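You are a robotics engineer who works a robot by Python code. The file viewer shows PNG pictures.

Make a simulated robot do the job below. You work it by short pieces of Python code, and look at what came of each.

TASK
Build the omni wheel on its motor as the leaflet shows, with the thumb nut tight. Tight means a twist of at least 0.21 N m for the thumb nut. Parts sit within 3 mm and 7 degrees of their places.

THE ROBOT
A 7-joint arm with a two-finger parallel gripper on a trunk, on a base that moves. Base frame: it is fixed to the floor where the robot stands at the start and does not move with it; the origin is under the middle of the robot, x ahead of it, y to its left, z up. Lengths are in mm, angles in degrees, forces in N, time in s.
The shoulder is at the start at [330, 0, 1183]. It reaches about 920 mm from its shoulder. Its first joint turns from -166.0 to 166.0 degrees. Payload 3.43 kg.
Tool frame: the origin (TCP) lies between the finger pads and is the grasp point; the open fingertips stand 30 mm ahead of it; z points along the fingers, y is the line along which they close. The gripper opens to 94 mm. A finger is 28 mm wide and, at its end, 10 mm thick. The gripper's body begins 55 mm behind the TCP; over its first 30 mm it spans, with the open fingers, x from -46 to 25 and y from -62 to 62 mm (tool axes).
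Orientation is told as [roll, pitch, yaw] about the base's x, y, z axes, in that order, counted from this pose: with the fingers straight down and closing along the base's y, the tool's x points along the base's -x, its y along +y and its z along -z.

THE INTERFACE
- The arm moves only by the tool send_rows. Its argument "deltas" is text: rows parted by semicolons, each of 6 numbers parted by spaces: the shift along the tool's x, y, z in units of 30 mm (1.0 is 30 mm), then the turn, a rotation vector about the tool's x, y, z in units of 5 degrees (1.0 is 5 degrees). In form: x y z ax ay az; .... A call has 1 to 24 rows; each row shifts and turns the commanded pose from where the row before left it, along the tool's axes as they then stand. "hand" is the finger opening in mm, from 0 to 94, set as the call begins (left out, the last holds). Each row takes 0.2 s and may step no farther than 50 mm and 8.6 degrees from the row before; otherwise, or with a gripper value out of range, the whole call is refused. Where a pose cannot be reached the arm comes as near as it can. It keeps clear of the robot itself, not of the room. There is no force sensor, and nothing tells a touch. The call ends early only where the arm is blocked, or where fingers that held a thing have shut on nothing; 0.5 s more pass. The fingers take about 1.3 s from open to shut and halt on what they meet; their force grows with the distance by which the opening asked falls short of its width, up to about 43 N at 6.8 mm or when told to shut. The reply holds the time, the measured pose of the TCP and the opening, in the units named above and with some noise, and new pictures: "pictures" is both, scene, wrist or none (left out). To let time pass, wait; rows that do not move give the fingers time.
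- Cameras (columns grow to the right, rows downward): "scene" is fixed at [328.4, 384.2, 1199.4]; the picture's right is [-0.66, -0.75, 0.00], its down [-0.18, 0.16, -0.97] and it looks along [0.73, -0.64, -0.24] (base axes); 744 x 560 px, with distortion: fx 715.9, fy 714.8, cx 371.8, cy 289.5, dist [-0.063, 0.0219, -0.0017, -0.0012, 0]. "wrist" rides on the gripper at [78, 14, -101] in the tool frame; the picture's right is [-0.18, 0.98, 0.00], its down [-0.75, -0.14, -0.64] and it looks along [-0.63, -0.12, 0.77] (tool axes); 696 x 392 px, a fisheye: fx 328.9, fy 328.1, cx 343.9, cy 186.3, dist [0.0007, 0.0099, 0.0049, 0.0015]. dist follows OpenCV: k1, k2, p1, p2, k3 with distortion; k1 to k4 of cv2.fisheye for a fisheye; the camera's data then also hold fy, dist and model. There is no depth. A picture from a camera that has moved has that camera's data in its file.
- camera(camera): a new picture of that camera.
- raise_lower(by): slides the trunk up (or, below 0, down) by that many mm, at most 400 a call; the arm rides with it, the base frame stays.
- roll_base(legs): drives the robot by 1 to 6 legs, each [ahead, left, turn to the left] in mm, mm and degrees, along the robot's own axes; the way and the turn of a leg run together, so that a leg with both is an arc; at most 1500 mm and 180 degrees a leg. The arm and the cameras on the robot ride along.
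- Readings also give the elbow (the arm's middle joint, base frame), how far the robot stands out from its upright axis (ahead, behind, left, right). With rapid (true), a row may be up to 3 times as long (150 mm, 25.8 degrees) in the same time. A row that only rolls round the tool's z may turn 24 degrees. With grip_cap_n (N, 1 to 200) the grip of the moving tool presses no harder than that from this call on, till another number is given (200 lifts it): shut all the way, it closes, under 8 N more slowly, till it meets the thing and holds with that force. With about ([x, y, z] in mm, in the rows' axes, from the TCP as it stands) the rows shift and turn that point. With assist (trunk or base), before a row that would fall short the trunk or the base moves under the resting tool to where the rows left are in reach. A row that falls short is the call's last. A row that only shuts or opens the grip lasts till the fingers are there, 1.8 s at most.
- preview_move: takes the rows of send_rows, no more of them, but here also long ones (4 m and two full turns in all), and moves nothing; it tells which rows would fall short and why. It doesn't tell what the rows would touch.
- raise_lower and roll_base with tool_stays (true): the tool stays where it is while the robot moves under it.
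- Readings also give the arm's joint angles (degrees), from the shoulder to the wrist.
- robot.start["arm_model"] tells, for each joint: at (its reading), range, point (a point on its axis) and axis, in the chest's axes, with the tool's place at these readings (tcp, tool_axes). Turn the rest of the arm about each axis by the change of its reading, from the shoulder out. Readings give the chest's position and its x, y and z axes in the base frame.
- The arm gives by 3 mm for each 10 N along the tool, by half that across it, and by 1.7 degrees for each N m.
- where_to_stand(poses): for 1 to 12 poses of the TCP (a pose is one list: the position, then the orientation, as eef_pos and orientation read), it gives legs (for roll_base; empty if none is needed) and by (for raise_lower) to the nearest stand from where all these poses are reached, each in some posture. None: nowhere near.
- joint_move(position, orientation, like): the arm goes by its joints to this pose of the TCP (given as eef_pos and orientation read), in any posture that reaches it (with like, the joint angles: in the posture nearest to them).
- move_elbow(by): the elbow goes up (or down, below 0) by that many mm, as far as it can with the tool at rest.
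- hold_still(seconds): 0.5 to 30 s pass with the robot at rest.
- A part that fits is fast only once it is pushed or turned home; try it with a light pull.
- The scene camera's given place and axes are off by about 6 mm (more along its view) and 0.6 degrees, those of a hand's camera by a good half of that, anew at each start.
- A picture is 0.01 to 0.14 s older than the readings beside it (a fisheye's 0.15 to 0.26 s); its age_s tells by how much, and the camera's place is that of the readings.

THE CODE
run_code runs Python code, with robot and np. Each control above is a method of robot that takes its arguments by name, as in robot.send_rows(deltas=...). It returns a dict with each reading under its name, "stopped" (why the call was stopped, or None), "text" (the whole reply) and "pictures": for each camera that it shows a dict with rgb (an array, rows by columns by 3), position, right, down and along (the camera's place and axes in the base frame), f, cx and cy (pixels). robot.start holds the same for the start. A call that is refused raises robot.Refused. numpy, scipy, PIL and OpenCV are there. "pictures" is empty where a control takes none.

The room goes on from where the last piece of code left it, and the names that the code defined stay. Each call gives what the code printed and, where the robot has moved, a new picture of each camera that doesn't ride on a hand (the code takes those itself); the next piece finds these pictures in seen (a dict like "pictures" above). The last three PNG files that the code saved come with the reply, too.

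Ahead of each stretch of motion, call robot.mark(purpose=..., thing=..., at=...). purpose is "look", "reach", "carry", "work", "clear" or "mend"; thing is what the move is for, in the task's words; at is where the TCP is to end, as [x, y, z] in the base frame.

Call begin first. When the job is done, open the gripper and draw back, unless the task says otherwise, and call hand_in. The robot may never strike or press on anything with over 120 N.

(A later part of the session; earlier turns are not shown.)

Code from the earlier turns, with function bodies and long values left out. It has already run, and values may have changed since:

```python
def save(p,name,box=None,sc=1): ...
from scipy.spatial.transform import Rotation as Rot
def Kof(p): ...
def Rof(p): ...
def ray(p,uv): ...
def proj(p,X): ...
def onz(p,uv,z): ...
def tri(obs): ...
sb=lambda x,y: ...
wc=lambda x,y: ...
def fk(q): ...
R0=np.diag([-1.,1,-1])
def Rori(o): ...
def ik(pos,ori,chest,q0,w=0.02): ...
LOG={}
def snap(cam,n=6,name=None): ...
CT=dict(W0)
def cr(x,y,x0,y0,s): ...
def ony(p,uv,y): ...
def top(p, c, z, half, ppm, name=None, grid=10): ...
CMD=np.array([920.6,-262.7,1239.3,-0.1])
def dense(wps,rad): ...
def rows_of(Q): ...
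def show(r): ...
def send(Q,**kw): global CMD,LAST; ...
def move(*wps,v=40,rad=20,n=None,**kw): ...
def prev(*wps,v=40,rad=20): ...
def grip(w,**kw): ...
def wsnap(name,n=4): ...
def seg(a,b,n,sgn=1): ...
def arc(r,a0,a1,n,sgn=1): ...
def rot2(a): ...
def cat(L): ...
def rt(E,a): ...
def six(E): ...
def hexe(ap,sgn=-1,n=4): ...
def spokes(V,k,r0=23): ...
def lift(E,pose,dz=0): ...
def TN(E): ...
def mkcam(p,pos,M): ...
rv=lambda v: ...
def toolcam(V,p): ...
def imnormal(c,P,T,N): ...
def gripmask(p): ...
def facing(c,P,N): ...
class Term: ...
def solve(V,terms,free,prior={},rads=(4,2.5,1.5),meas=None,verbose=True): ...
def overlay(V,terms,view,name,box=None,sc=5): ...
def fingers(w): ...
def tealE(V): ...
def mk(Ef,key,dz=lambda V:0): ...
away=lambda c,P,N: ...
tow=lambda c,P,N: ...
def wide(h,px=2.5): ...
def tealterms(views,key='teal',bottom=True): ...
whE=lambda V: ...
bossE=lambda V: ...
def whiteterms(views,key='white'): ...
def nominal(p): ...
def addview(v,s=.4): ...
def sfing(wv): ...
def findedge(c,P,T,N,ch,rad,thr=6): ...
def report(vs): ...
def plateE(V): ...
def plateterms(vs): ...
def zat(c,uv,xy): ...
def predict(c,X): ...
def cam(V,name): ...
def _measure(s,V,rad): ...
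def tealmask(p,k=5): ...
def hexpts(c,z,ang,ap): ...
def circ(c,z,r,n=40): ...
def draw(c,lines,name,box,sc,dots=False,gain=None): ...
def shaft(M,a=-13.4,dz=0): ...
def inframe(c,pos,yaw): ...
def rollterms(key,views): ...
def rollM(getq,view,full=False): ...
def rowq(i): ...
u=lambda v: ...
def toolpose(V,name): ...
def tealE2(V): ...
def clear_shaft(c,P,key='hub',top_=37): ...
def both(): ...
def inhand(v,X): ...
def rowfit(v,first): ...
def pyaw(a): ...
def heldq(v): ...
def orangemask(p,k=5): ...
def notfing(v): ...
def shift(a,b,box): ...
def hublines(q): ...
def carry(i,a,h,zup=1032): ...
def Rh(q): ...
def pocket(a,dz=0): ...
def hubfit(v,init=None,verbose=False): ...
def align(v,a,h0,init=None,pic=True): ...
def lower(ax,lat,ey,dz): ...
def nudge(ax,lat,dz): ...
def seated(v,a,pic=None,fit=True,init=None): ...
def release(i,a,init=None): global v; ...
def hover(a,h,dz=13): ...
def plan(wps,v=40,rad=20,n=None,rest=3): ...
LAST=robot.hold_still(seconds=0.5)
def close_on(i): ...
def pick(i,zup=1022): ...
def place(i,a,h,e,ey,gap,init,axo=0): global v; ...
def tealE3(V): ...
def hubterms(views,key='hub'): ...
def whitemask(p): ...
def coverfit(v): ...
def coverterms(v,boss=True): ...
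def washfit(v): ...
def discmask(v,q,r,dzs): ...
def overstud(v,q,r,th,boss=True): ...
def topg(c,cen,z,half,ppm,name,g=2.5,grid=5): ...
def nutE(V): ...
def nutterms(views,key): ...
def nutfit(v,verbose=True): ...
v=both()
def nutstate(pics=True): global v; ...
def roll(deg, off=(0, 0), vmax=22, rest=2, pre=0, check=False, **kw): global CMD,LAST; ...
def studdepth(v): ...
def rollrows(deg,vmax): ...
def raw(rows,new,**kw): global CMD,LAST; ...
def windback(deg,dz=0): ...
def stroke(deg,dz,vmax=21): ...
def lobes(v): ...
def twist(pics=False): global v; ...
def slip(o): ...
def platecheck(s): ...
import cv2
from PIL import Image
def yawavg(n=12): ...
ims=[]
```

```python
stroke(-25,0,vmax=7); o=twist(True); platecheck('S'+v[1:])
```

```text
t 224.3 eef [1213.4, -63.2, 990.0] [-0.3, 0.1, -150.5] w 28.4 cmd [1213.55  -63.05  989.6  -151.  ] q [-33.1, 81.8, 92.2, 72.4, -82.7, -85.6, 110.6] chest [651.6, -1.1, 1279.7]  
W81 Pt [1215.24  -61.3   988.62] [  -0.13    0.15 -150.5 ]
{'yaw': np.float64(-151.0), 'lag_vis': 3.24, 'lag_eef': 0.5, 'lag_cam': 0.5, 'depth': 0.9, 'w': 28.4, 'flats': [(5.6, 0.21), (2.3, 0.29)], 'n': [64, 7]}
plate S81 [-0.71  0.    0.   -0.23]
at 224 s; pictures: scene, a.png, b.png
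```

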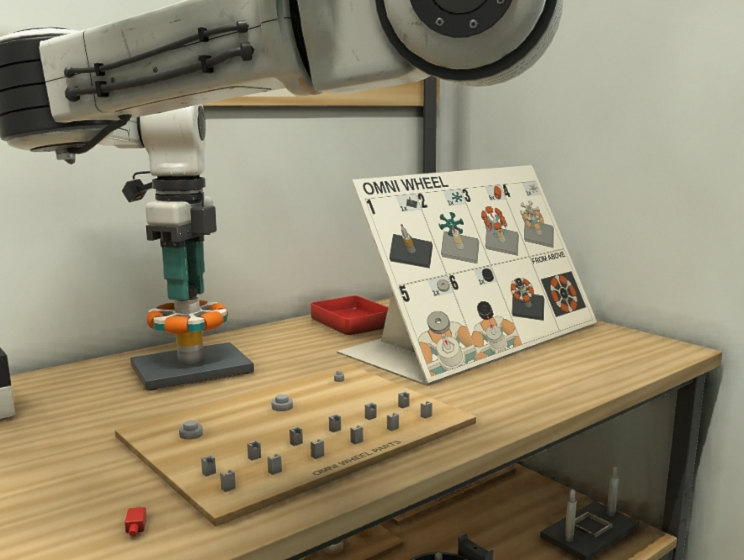

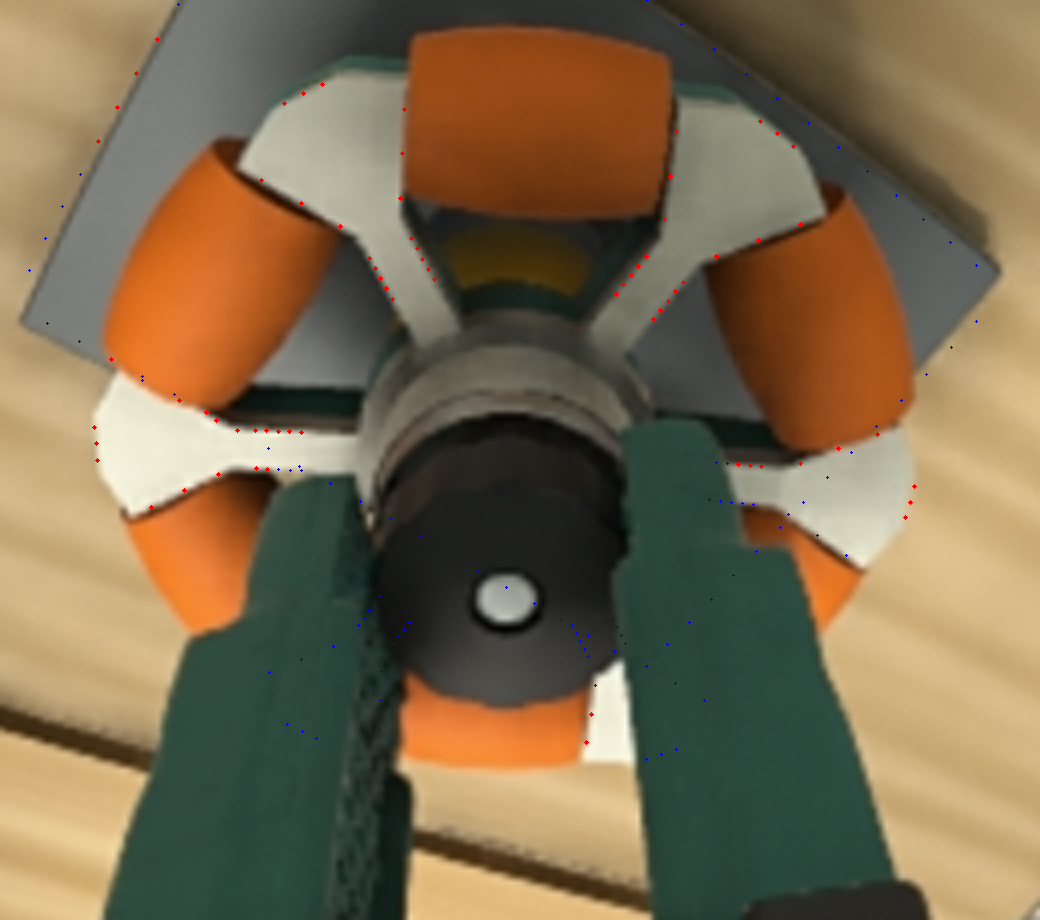

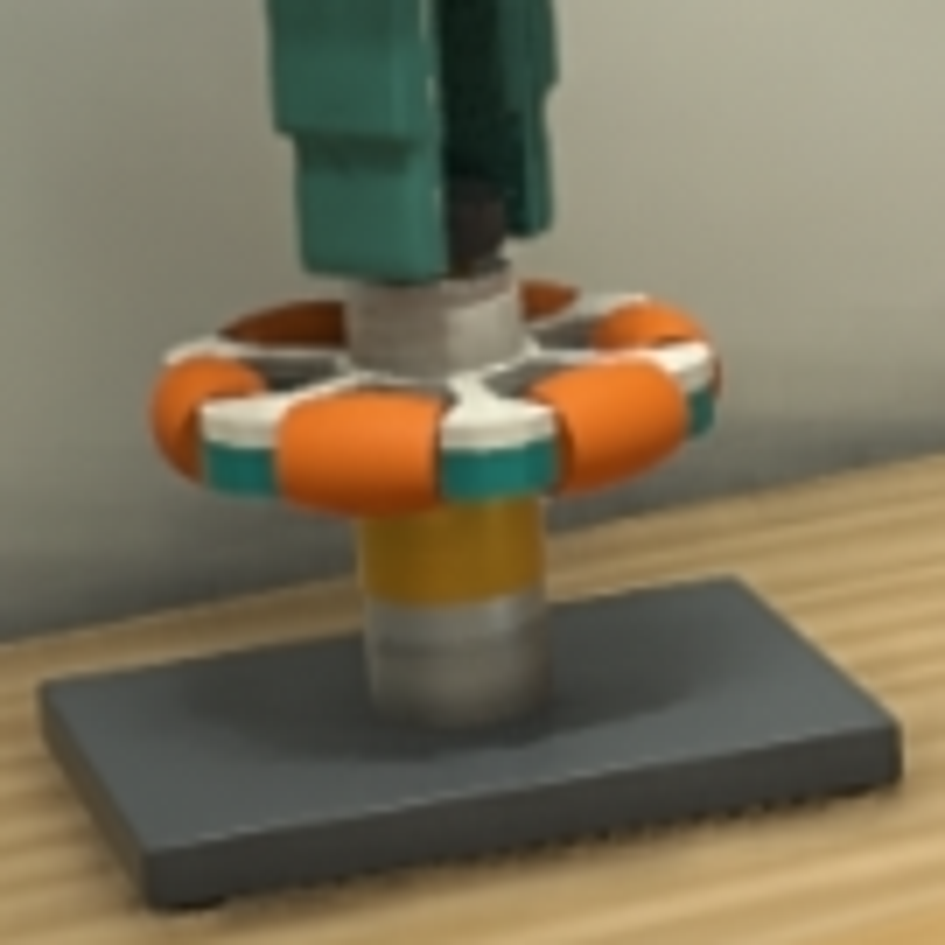

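```python
stroke(-10,0,vmax=5); o=twist(True); platecheck('S'+v[1:])
ims=[]
for k in ('W80','W81',v):
    im=np.asarray(LOG[k]['rgb']).astype(np.float32)[75:185,300:395]
    im=255*np.clip(im/150,0,1)**0.7
    ims.append(cv2.resize(im,None,fx=5,fy=5,interpolation=cv2.INTER_CUBIC))
Image.fromarray(np.clip(np.hstack(ims),0,255).astype(np.uint8)).save('c.png')
```

```text
t 225.8 eef [1213.5, -63.2, 990.1] [-0.3, 0.0, -160.7] w 29.0 cmd [1213.55  -63.05  989.6  -161.  ] q [-33.0, 82.1, 93.0, 72.2, -83.2, -85.0, 120.9] chest [651.7, -0.8, 1282.9]  
W82 Pt [1213.89  -61.32  989.73] [  -0.3     0.11 -160.74]
{'yaw': np.float64(-161.0), 'lag_vis': 3.22, 'lag_eef': 0.3, 'lag_cam': 0.26, 'depth': 1.21, 'w': 29.0, 'flats': [(12.4, 0.18), (12.4, 0.24)], 'n': [66, 6]}
plate S82 [-0.62  0.1   0.   -0.12]
at 226 s; pictures: scene, a.png, b.png, c.png
```

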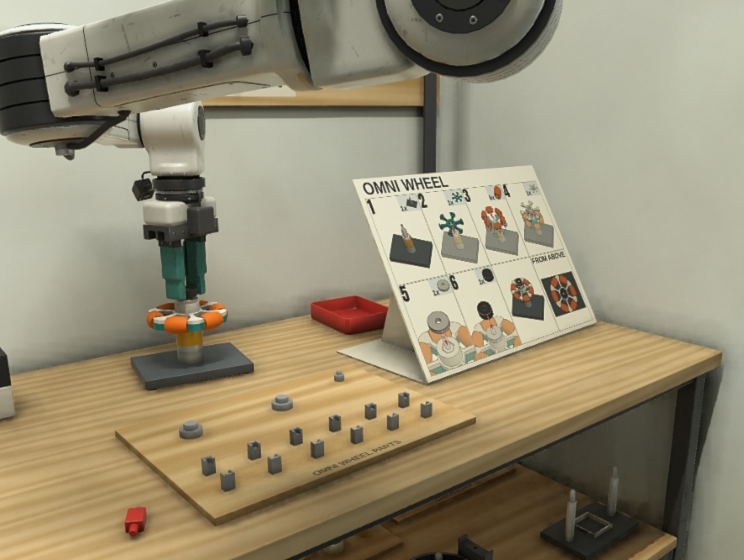

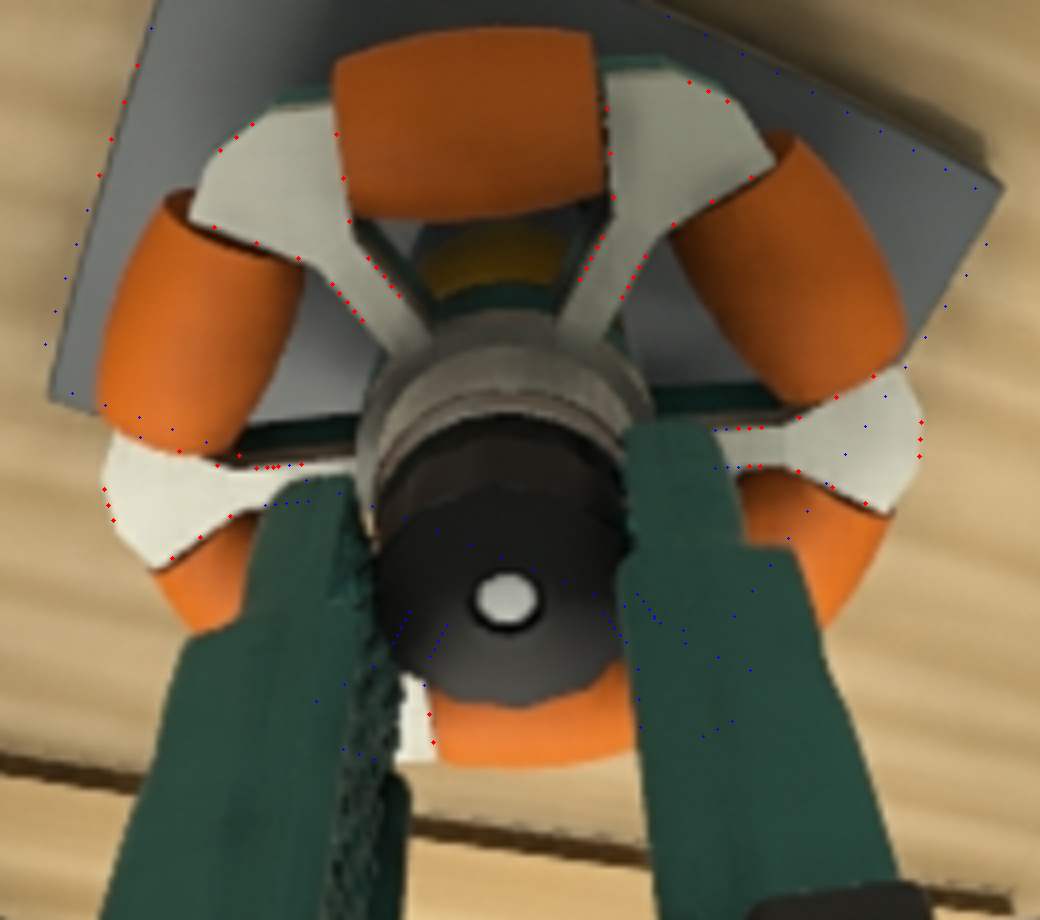

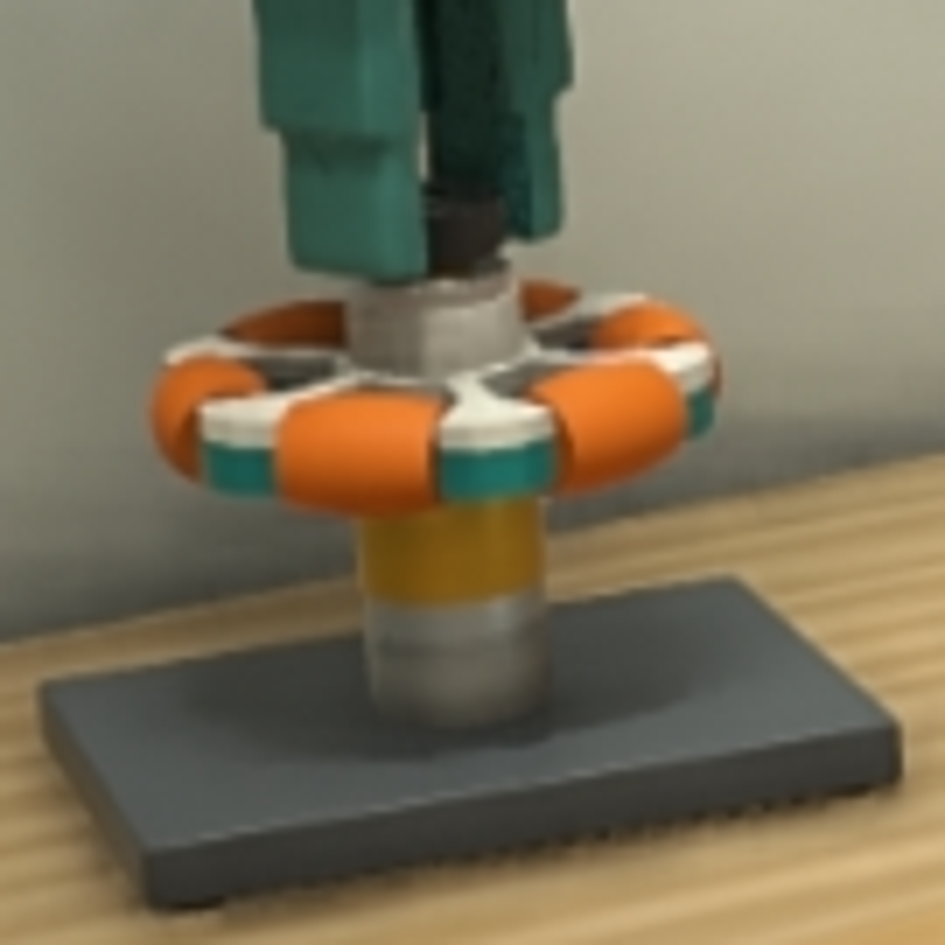

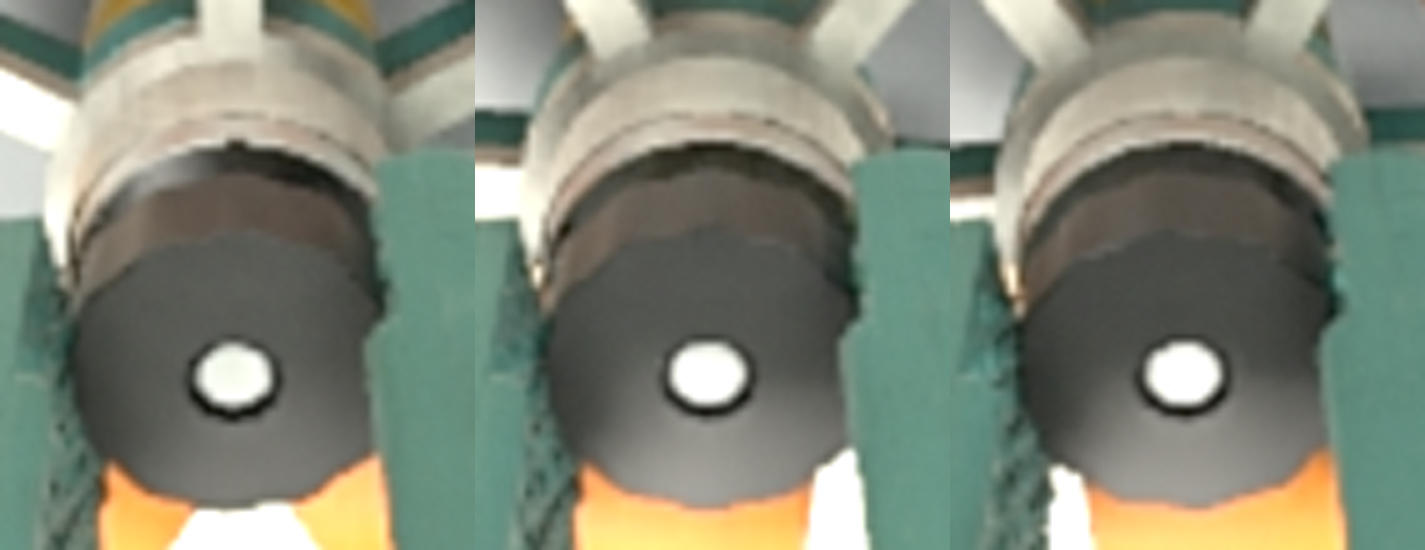

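```python
robot.mark(purpose='work',thing='thumb nut',at=[float(CMD[0]),float(CMD[1]),991.8])
move([CMD[0],CMD[1],991.8,CMD[3]])
o=twist(False); platecheck('S'+v[1:])
print('z under pull',LAST['eef_pos'])
if LAST['eef_pos'][2]<991.0 and o['depth']<1.8:
    robot.mark(purpose='clear',thing='thumb nut',at=[1130,-60,1090])
    grip(44)
    v=both()
    yp=Rot.from_matrix(LOG[v]['Rt']@R0).as_euler('xyz',degrees=True)[2]
    print('lag free',LAST['orientation'][2]-CMD[3],yp-CMD[3])
    save(LOG[v],'a.png',(220,0,480,230),4);save(LOG['S'+v[1:]],'b.png',(125,260,260,395),7)
```

```text
t 226.9 eef [1213.5, -63.1, 990.2] [-0.2, 0.0, -160.8] w 29.0 cmd [1213.55  -63.05  991.8  -161.  ] q [-33.0, 82.1, 92.9, 72.3, -83.2, -85.1, 121.0] chest [651.9, -0.8, 1282.7]  
W83 Pt [1213.93  -61.33  989.77] [  -0.29    0.07 -160.84]
{'yaw': np.float64(-161.0), 'lag_vis': 3.1, 'lag_eef': 0.2, 'lag_cam': 0.16, 'depth': 1.19, 'w': 29.0, 'flats': [(12.2, 0.19), (13.1, 0.26)], 'n': [65, 6]}
plate S83 [-0.69 -0.01  0.   -0.2 ]
z under pull [1213.5, -63.1, 990.2]
t 228.6 eef [1214.3, -61.3, 993.3] [-0.2, -0.1, -161.3] w 43.8 cmd [1213.55  -63.05  991.8  -161.  ] q [-33.0, 82.3, 92.7, 72.3, -83.4, -85.3, 121.5] chest [651.6, -0.8, 1282.9]  
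W84 Pt [1213.81  -62.01  992.58] [  -0.28   -0.01 -161.26]
lag free -0.30000000000001137 -0.25715022286647127
at 229 s; pictures: scene, a.png, b.png
```

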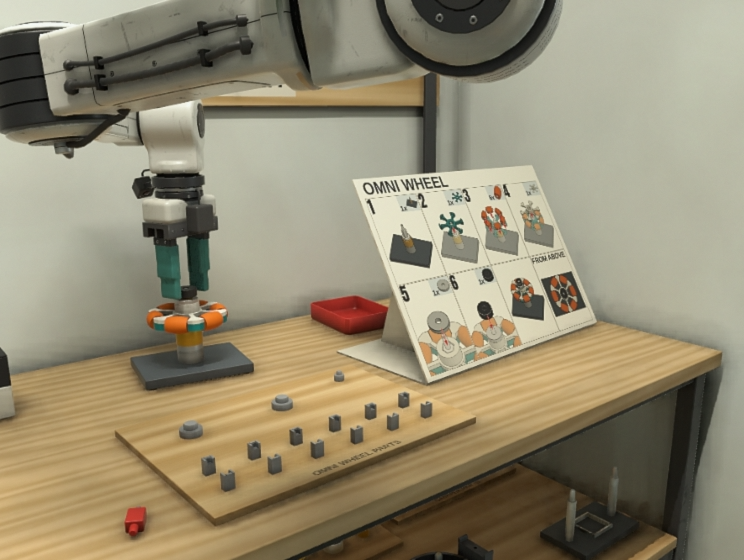

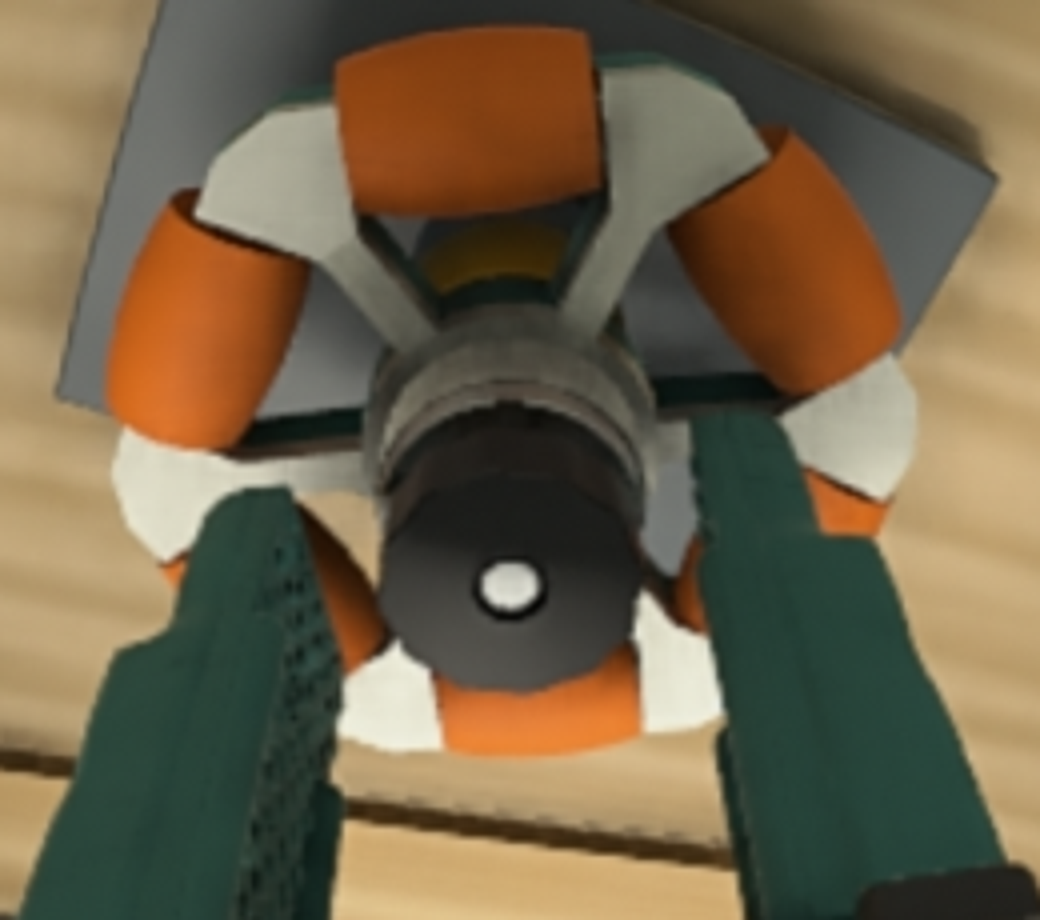

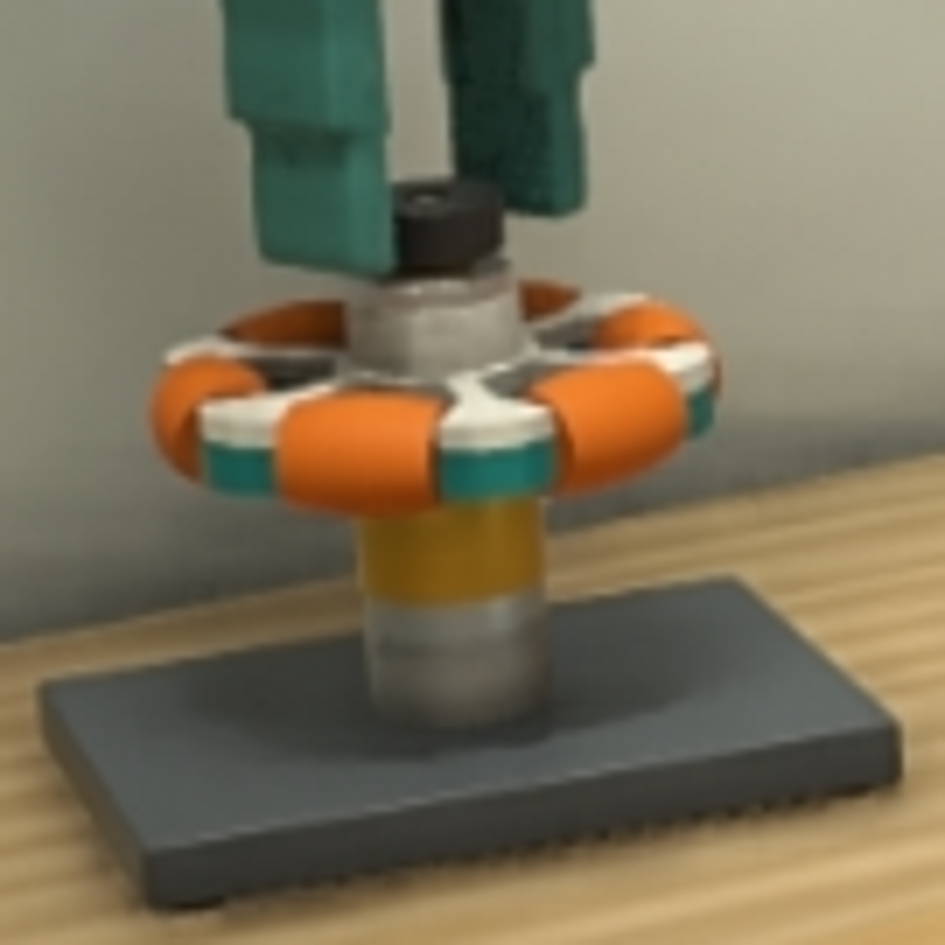

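```python
robot.mark(purpose='clear',thing='thumb nut',at=[1160,-62,1095])
move([CMD[0],CMD[1],1045,CMD[3]],[1160,-62,1095,CMD[3]])
v=both();platecheck('S'+v[1:])
save(LOG[v],'a.png',(0,0,696,392),2);save(LOG['S'+v[1:]],'b.png',(125,260,260,395),7);save(LOG['S'+v[1:]],'c.png',(345,160,605,390),4)
```

```text
t 230.7 eef [1158.6, -61.6, 1094.6] [-0.2, -0.1, -161.3] w 43.8 cmd [1160.  -62. 1095. -161.] q [-38.9, 90.4, 87.1, 87.4, -90.2, -93.2, 112.7] chest [651.3, -0.5, 1278.5]  
W85 Pt [1160.51  -61.77 1095.08] [  -0.16   -0.03 -161.45]
plate S85 [-0.7  -0.03  0.   -0.08]
at 231 s; pictures: scene, a.png, b.png, c.png
```

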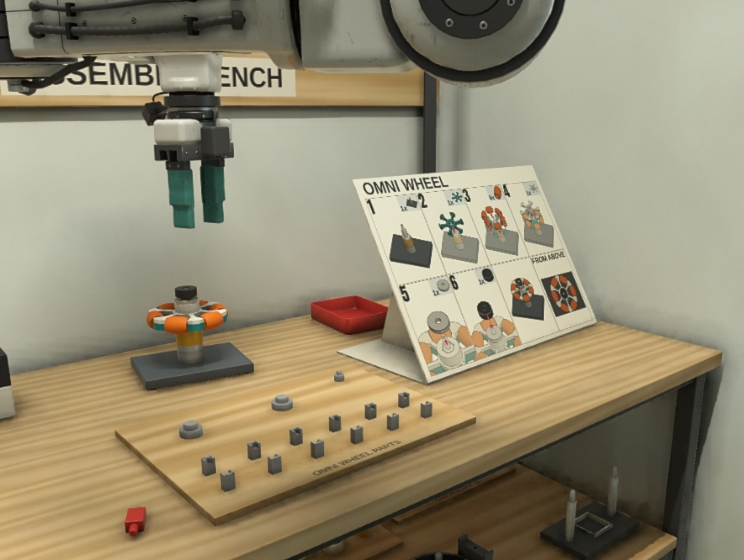

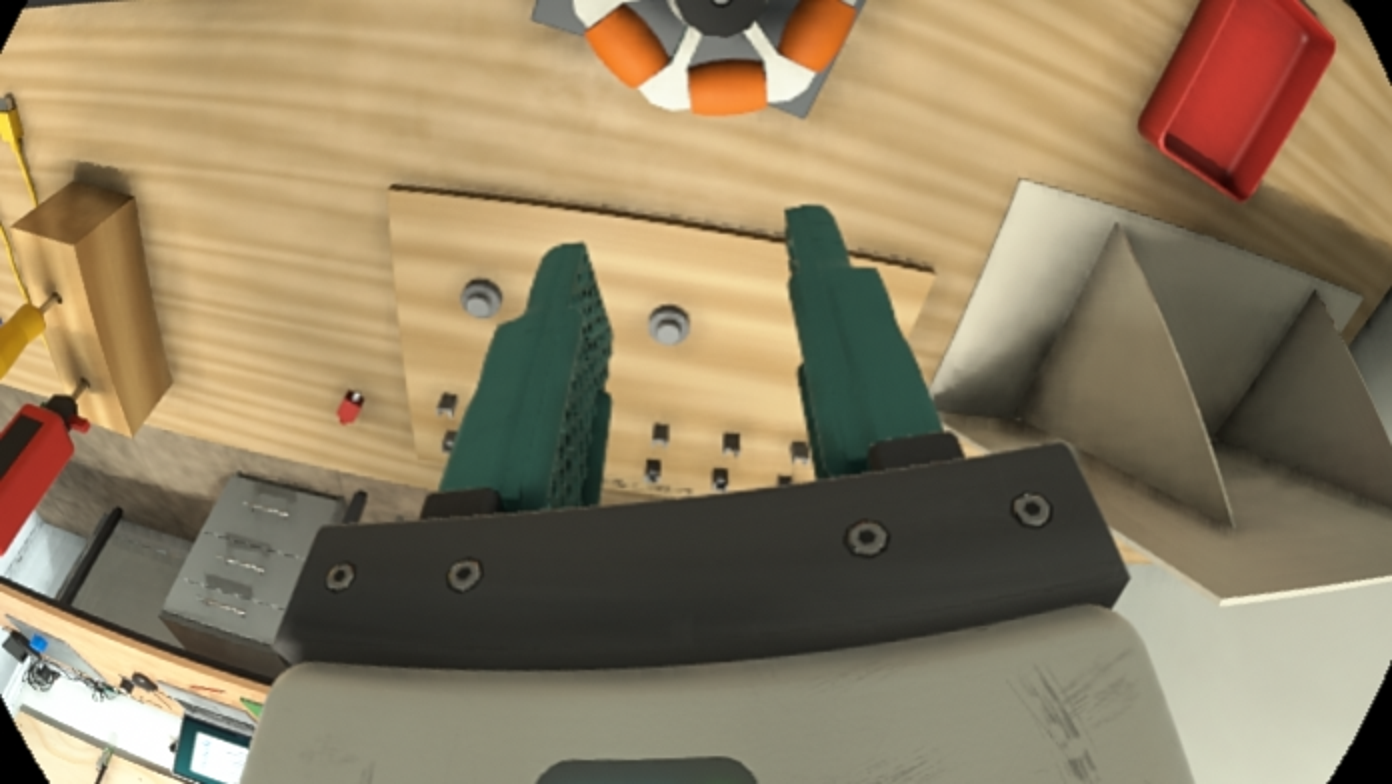

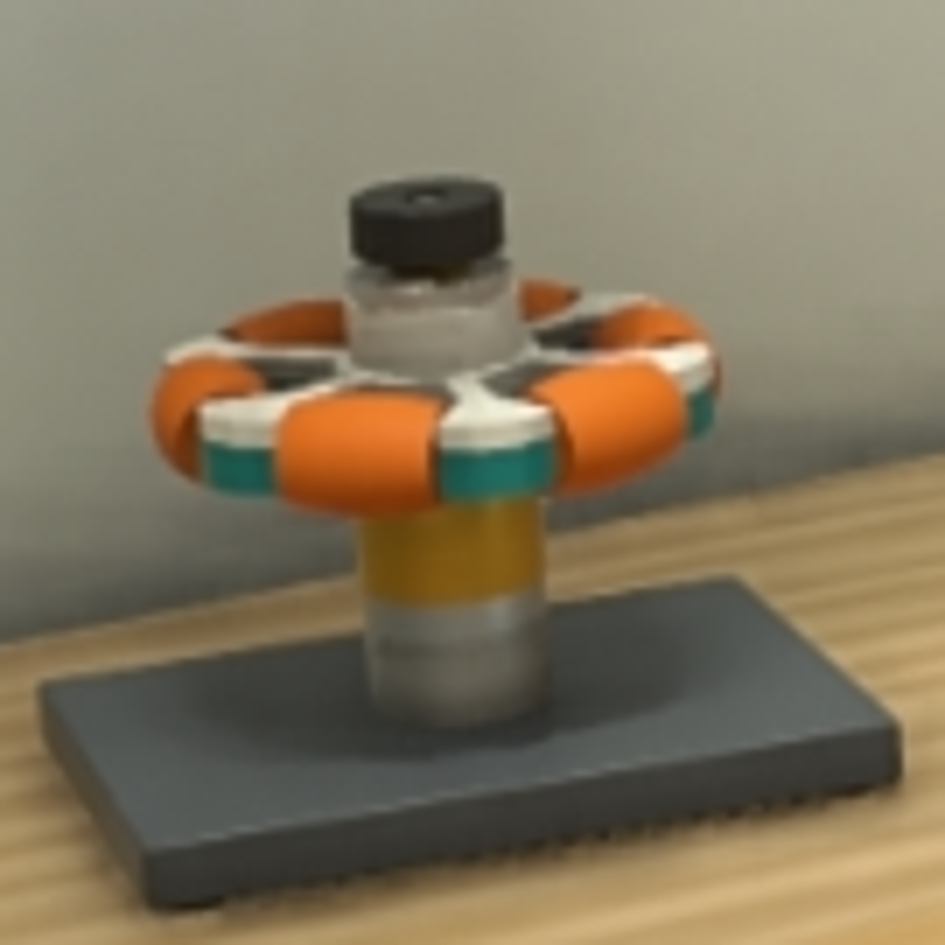

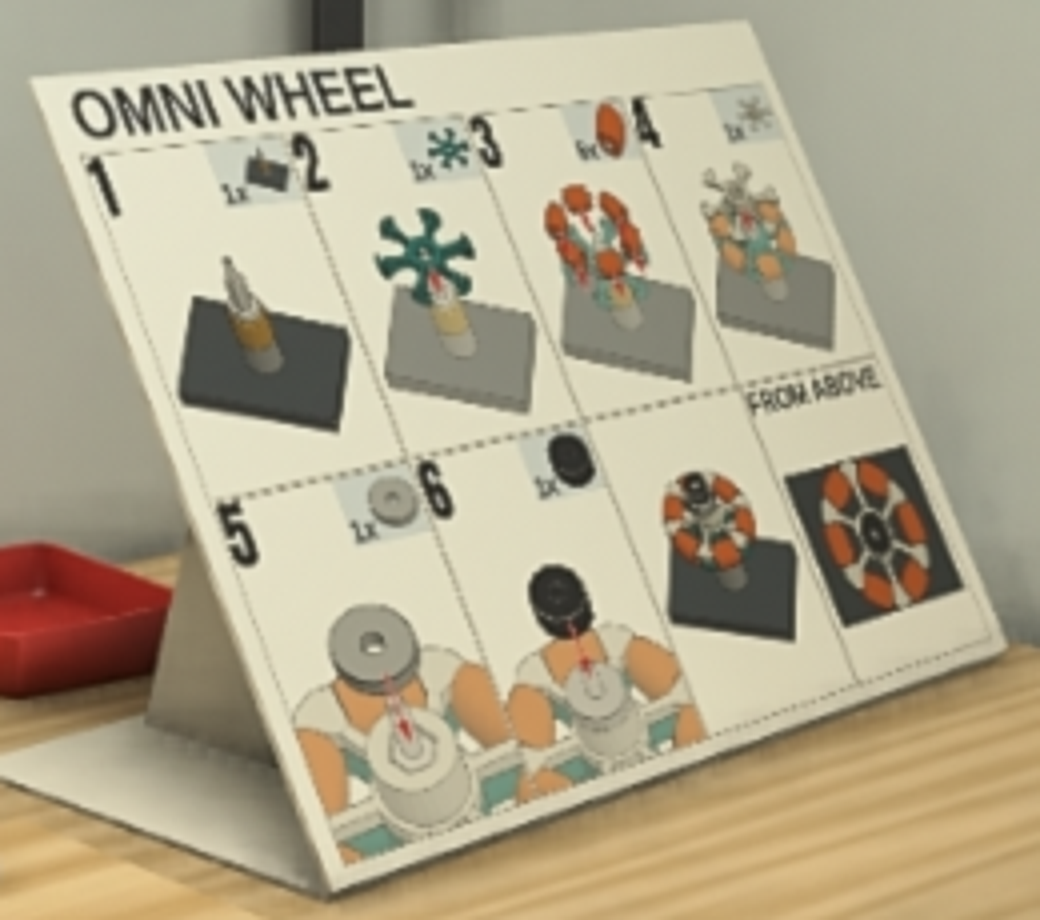

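Request:
hand_in()

```text
Handed in.
```

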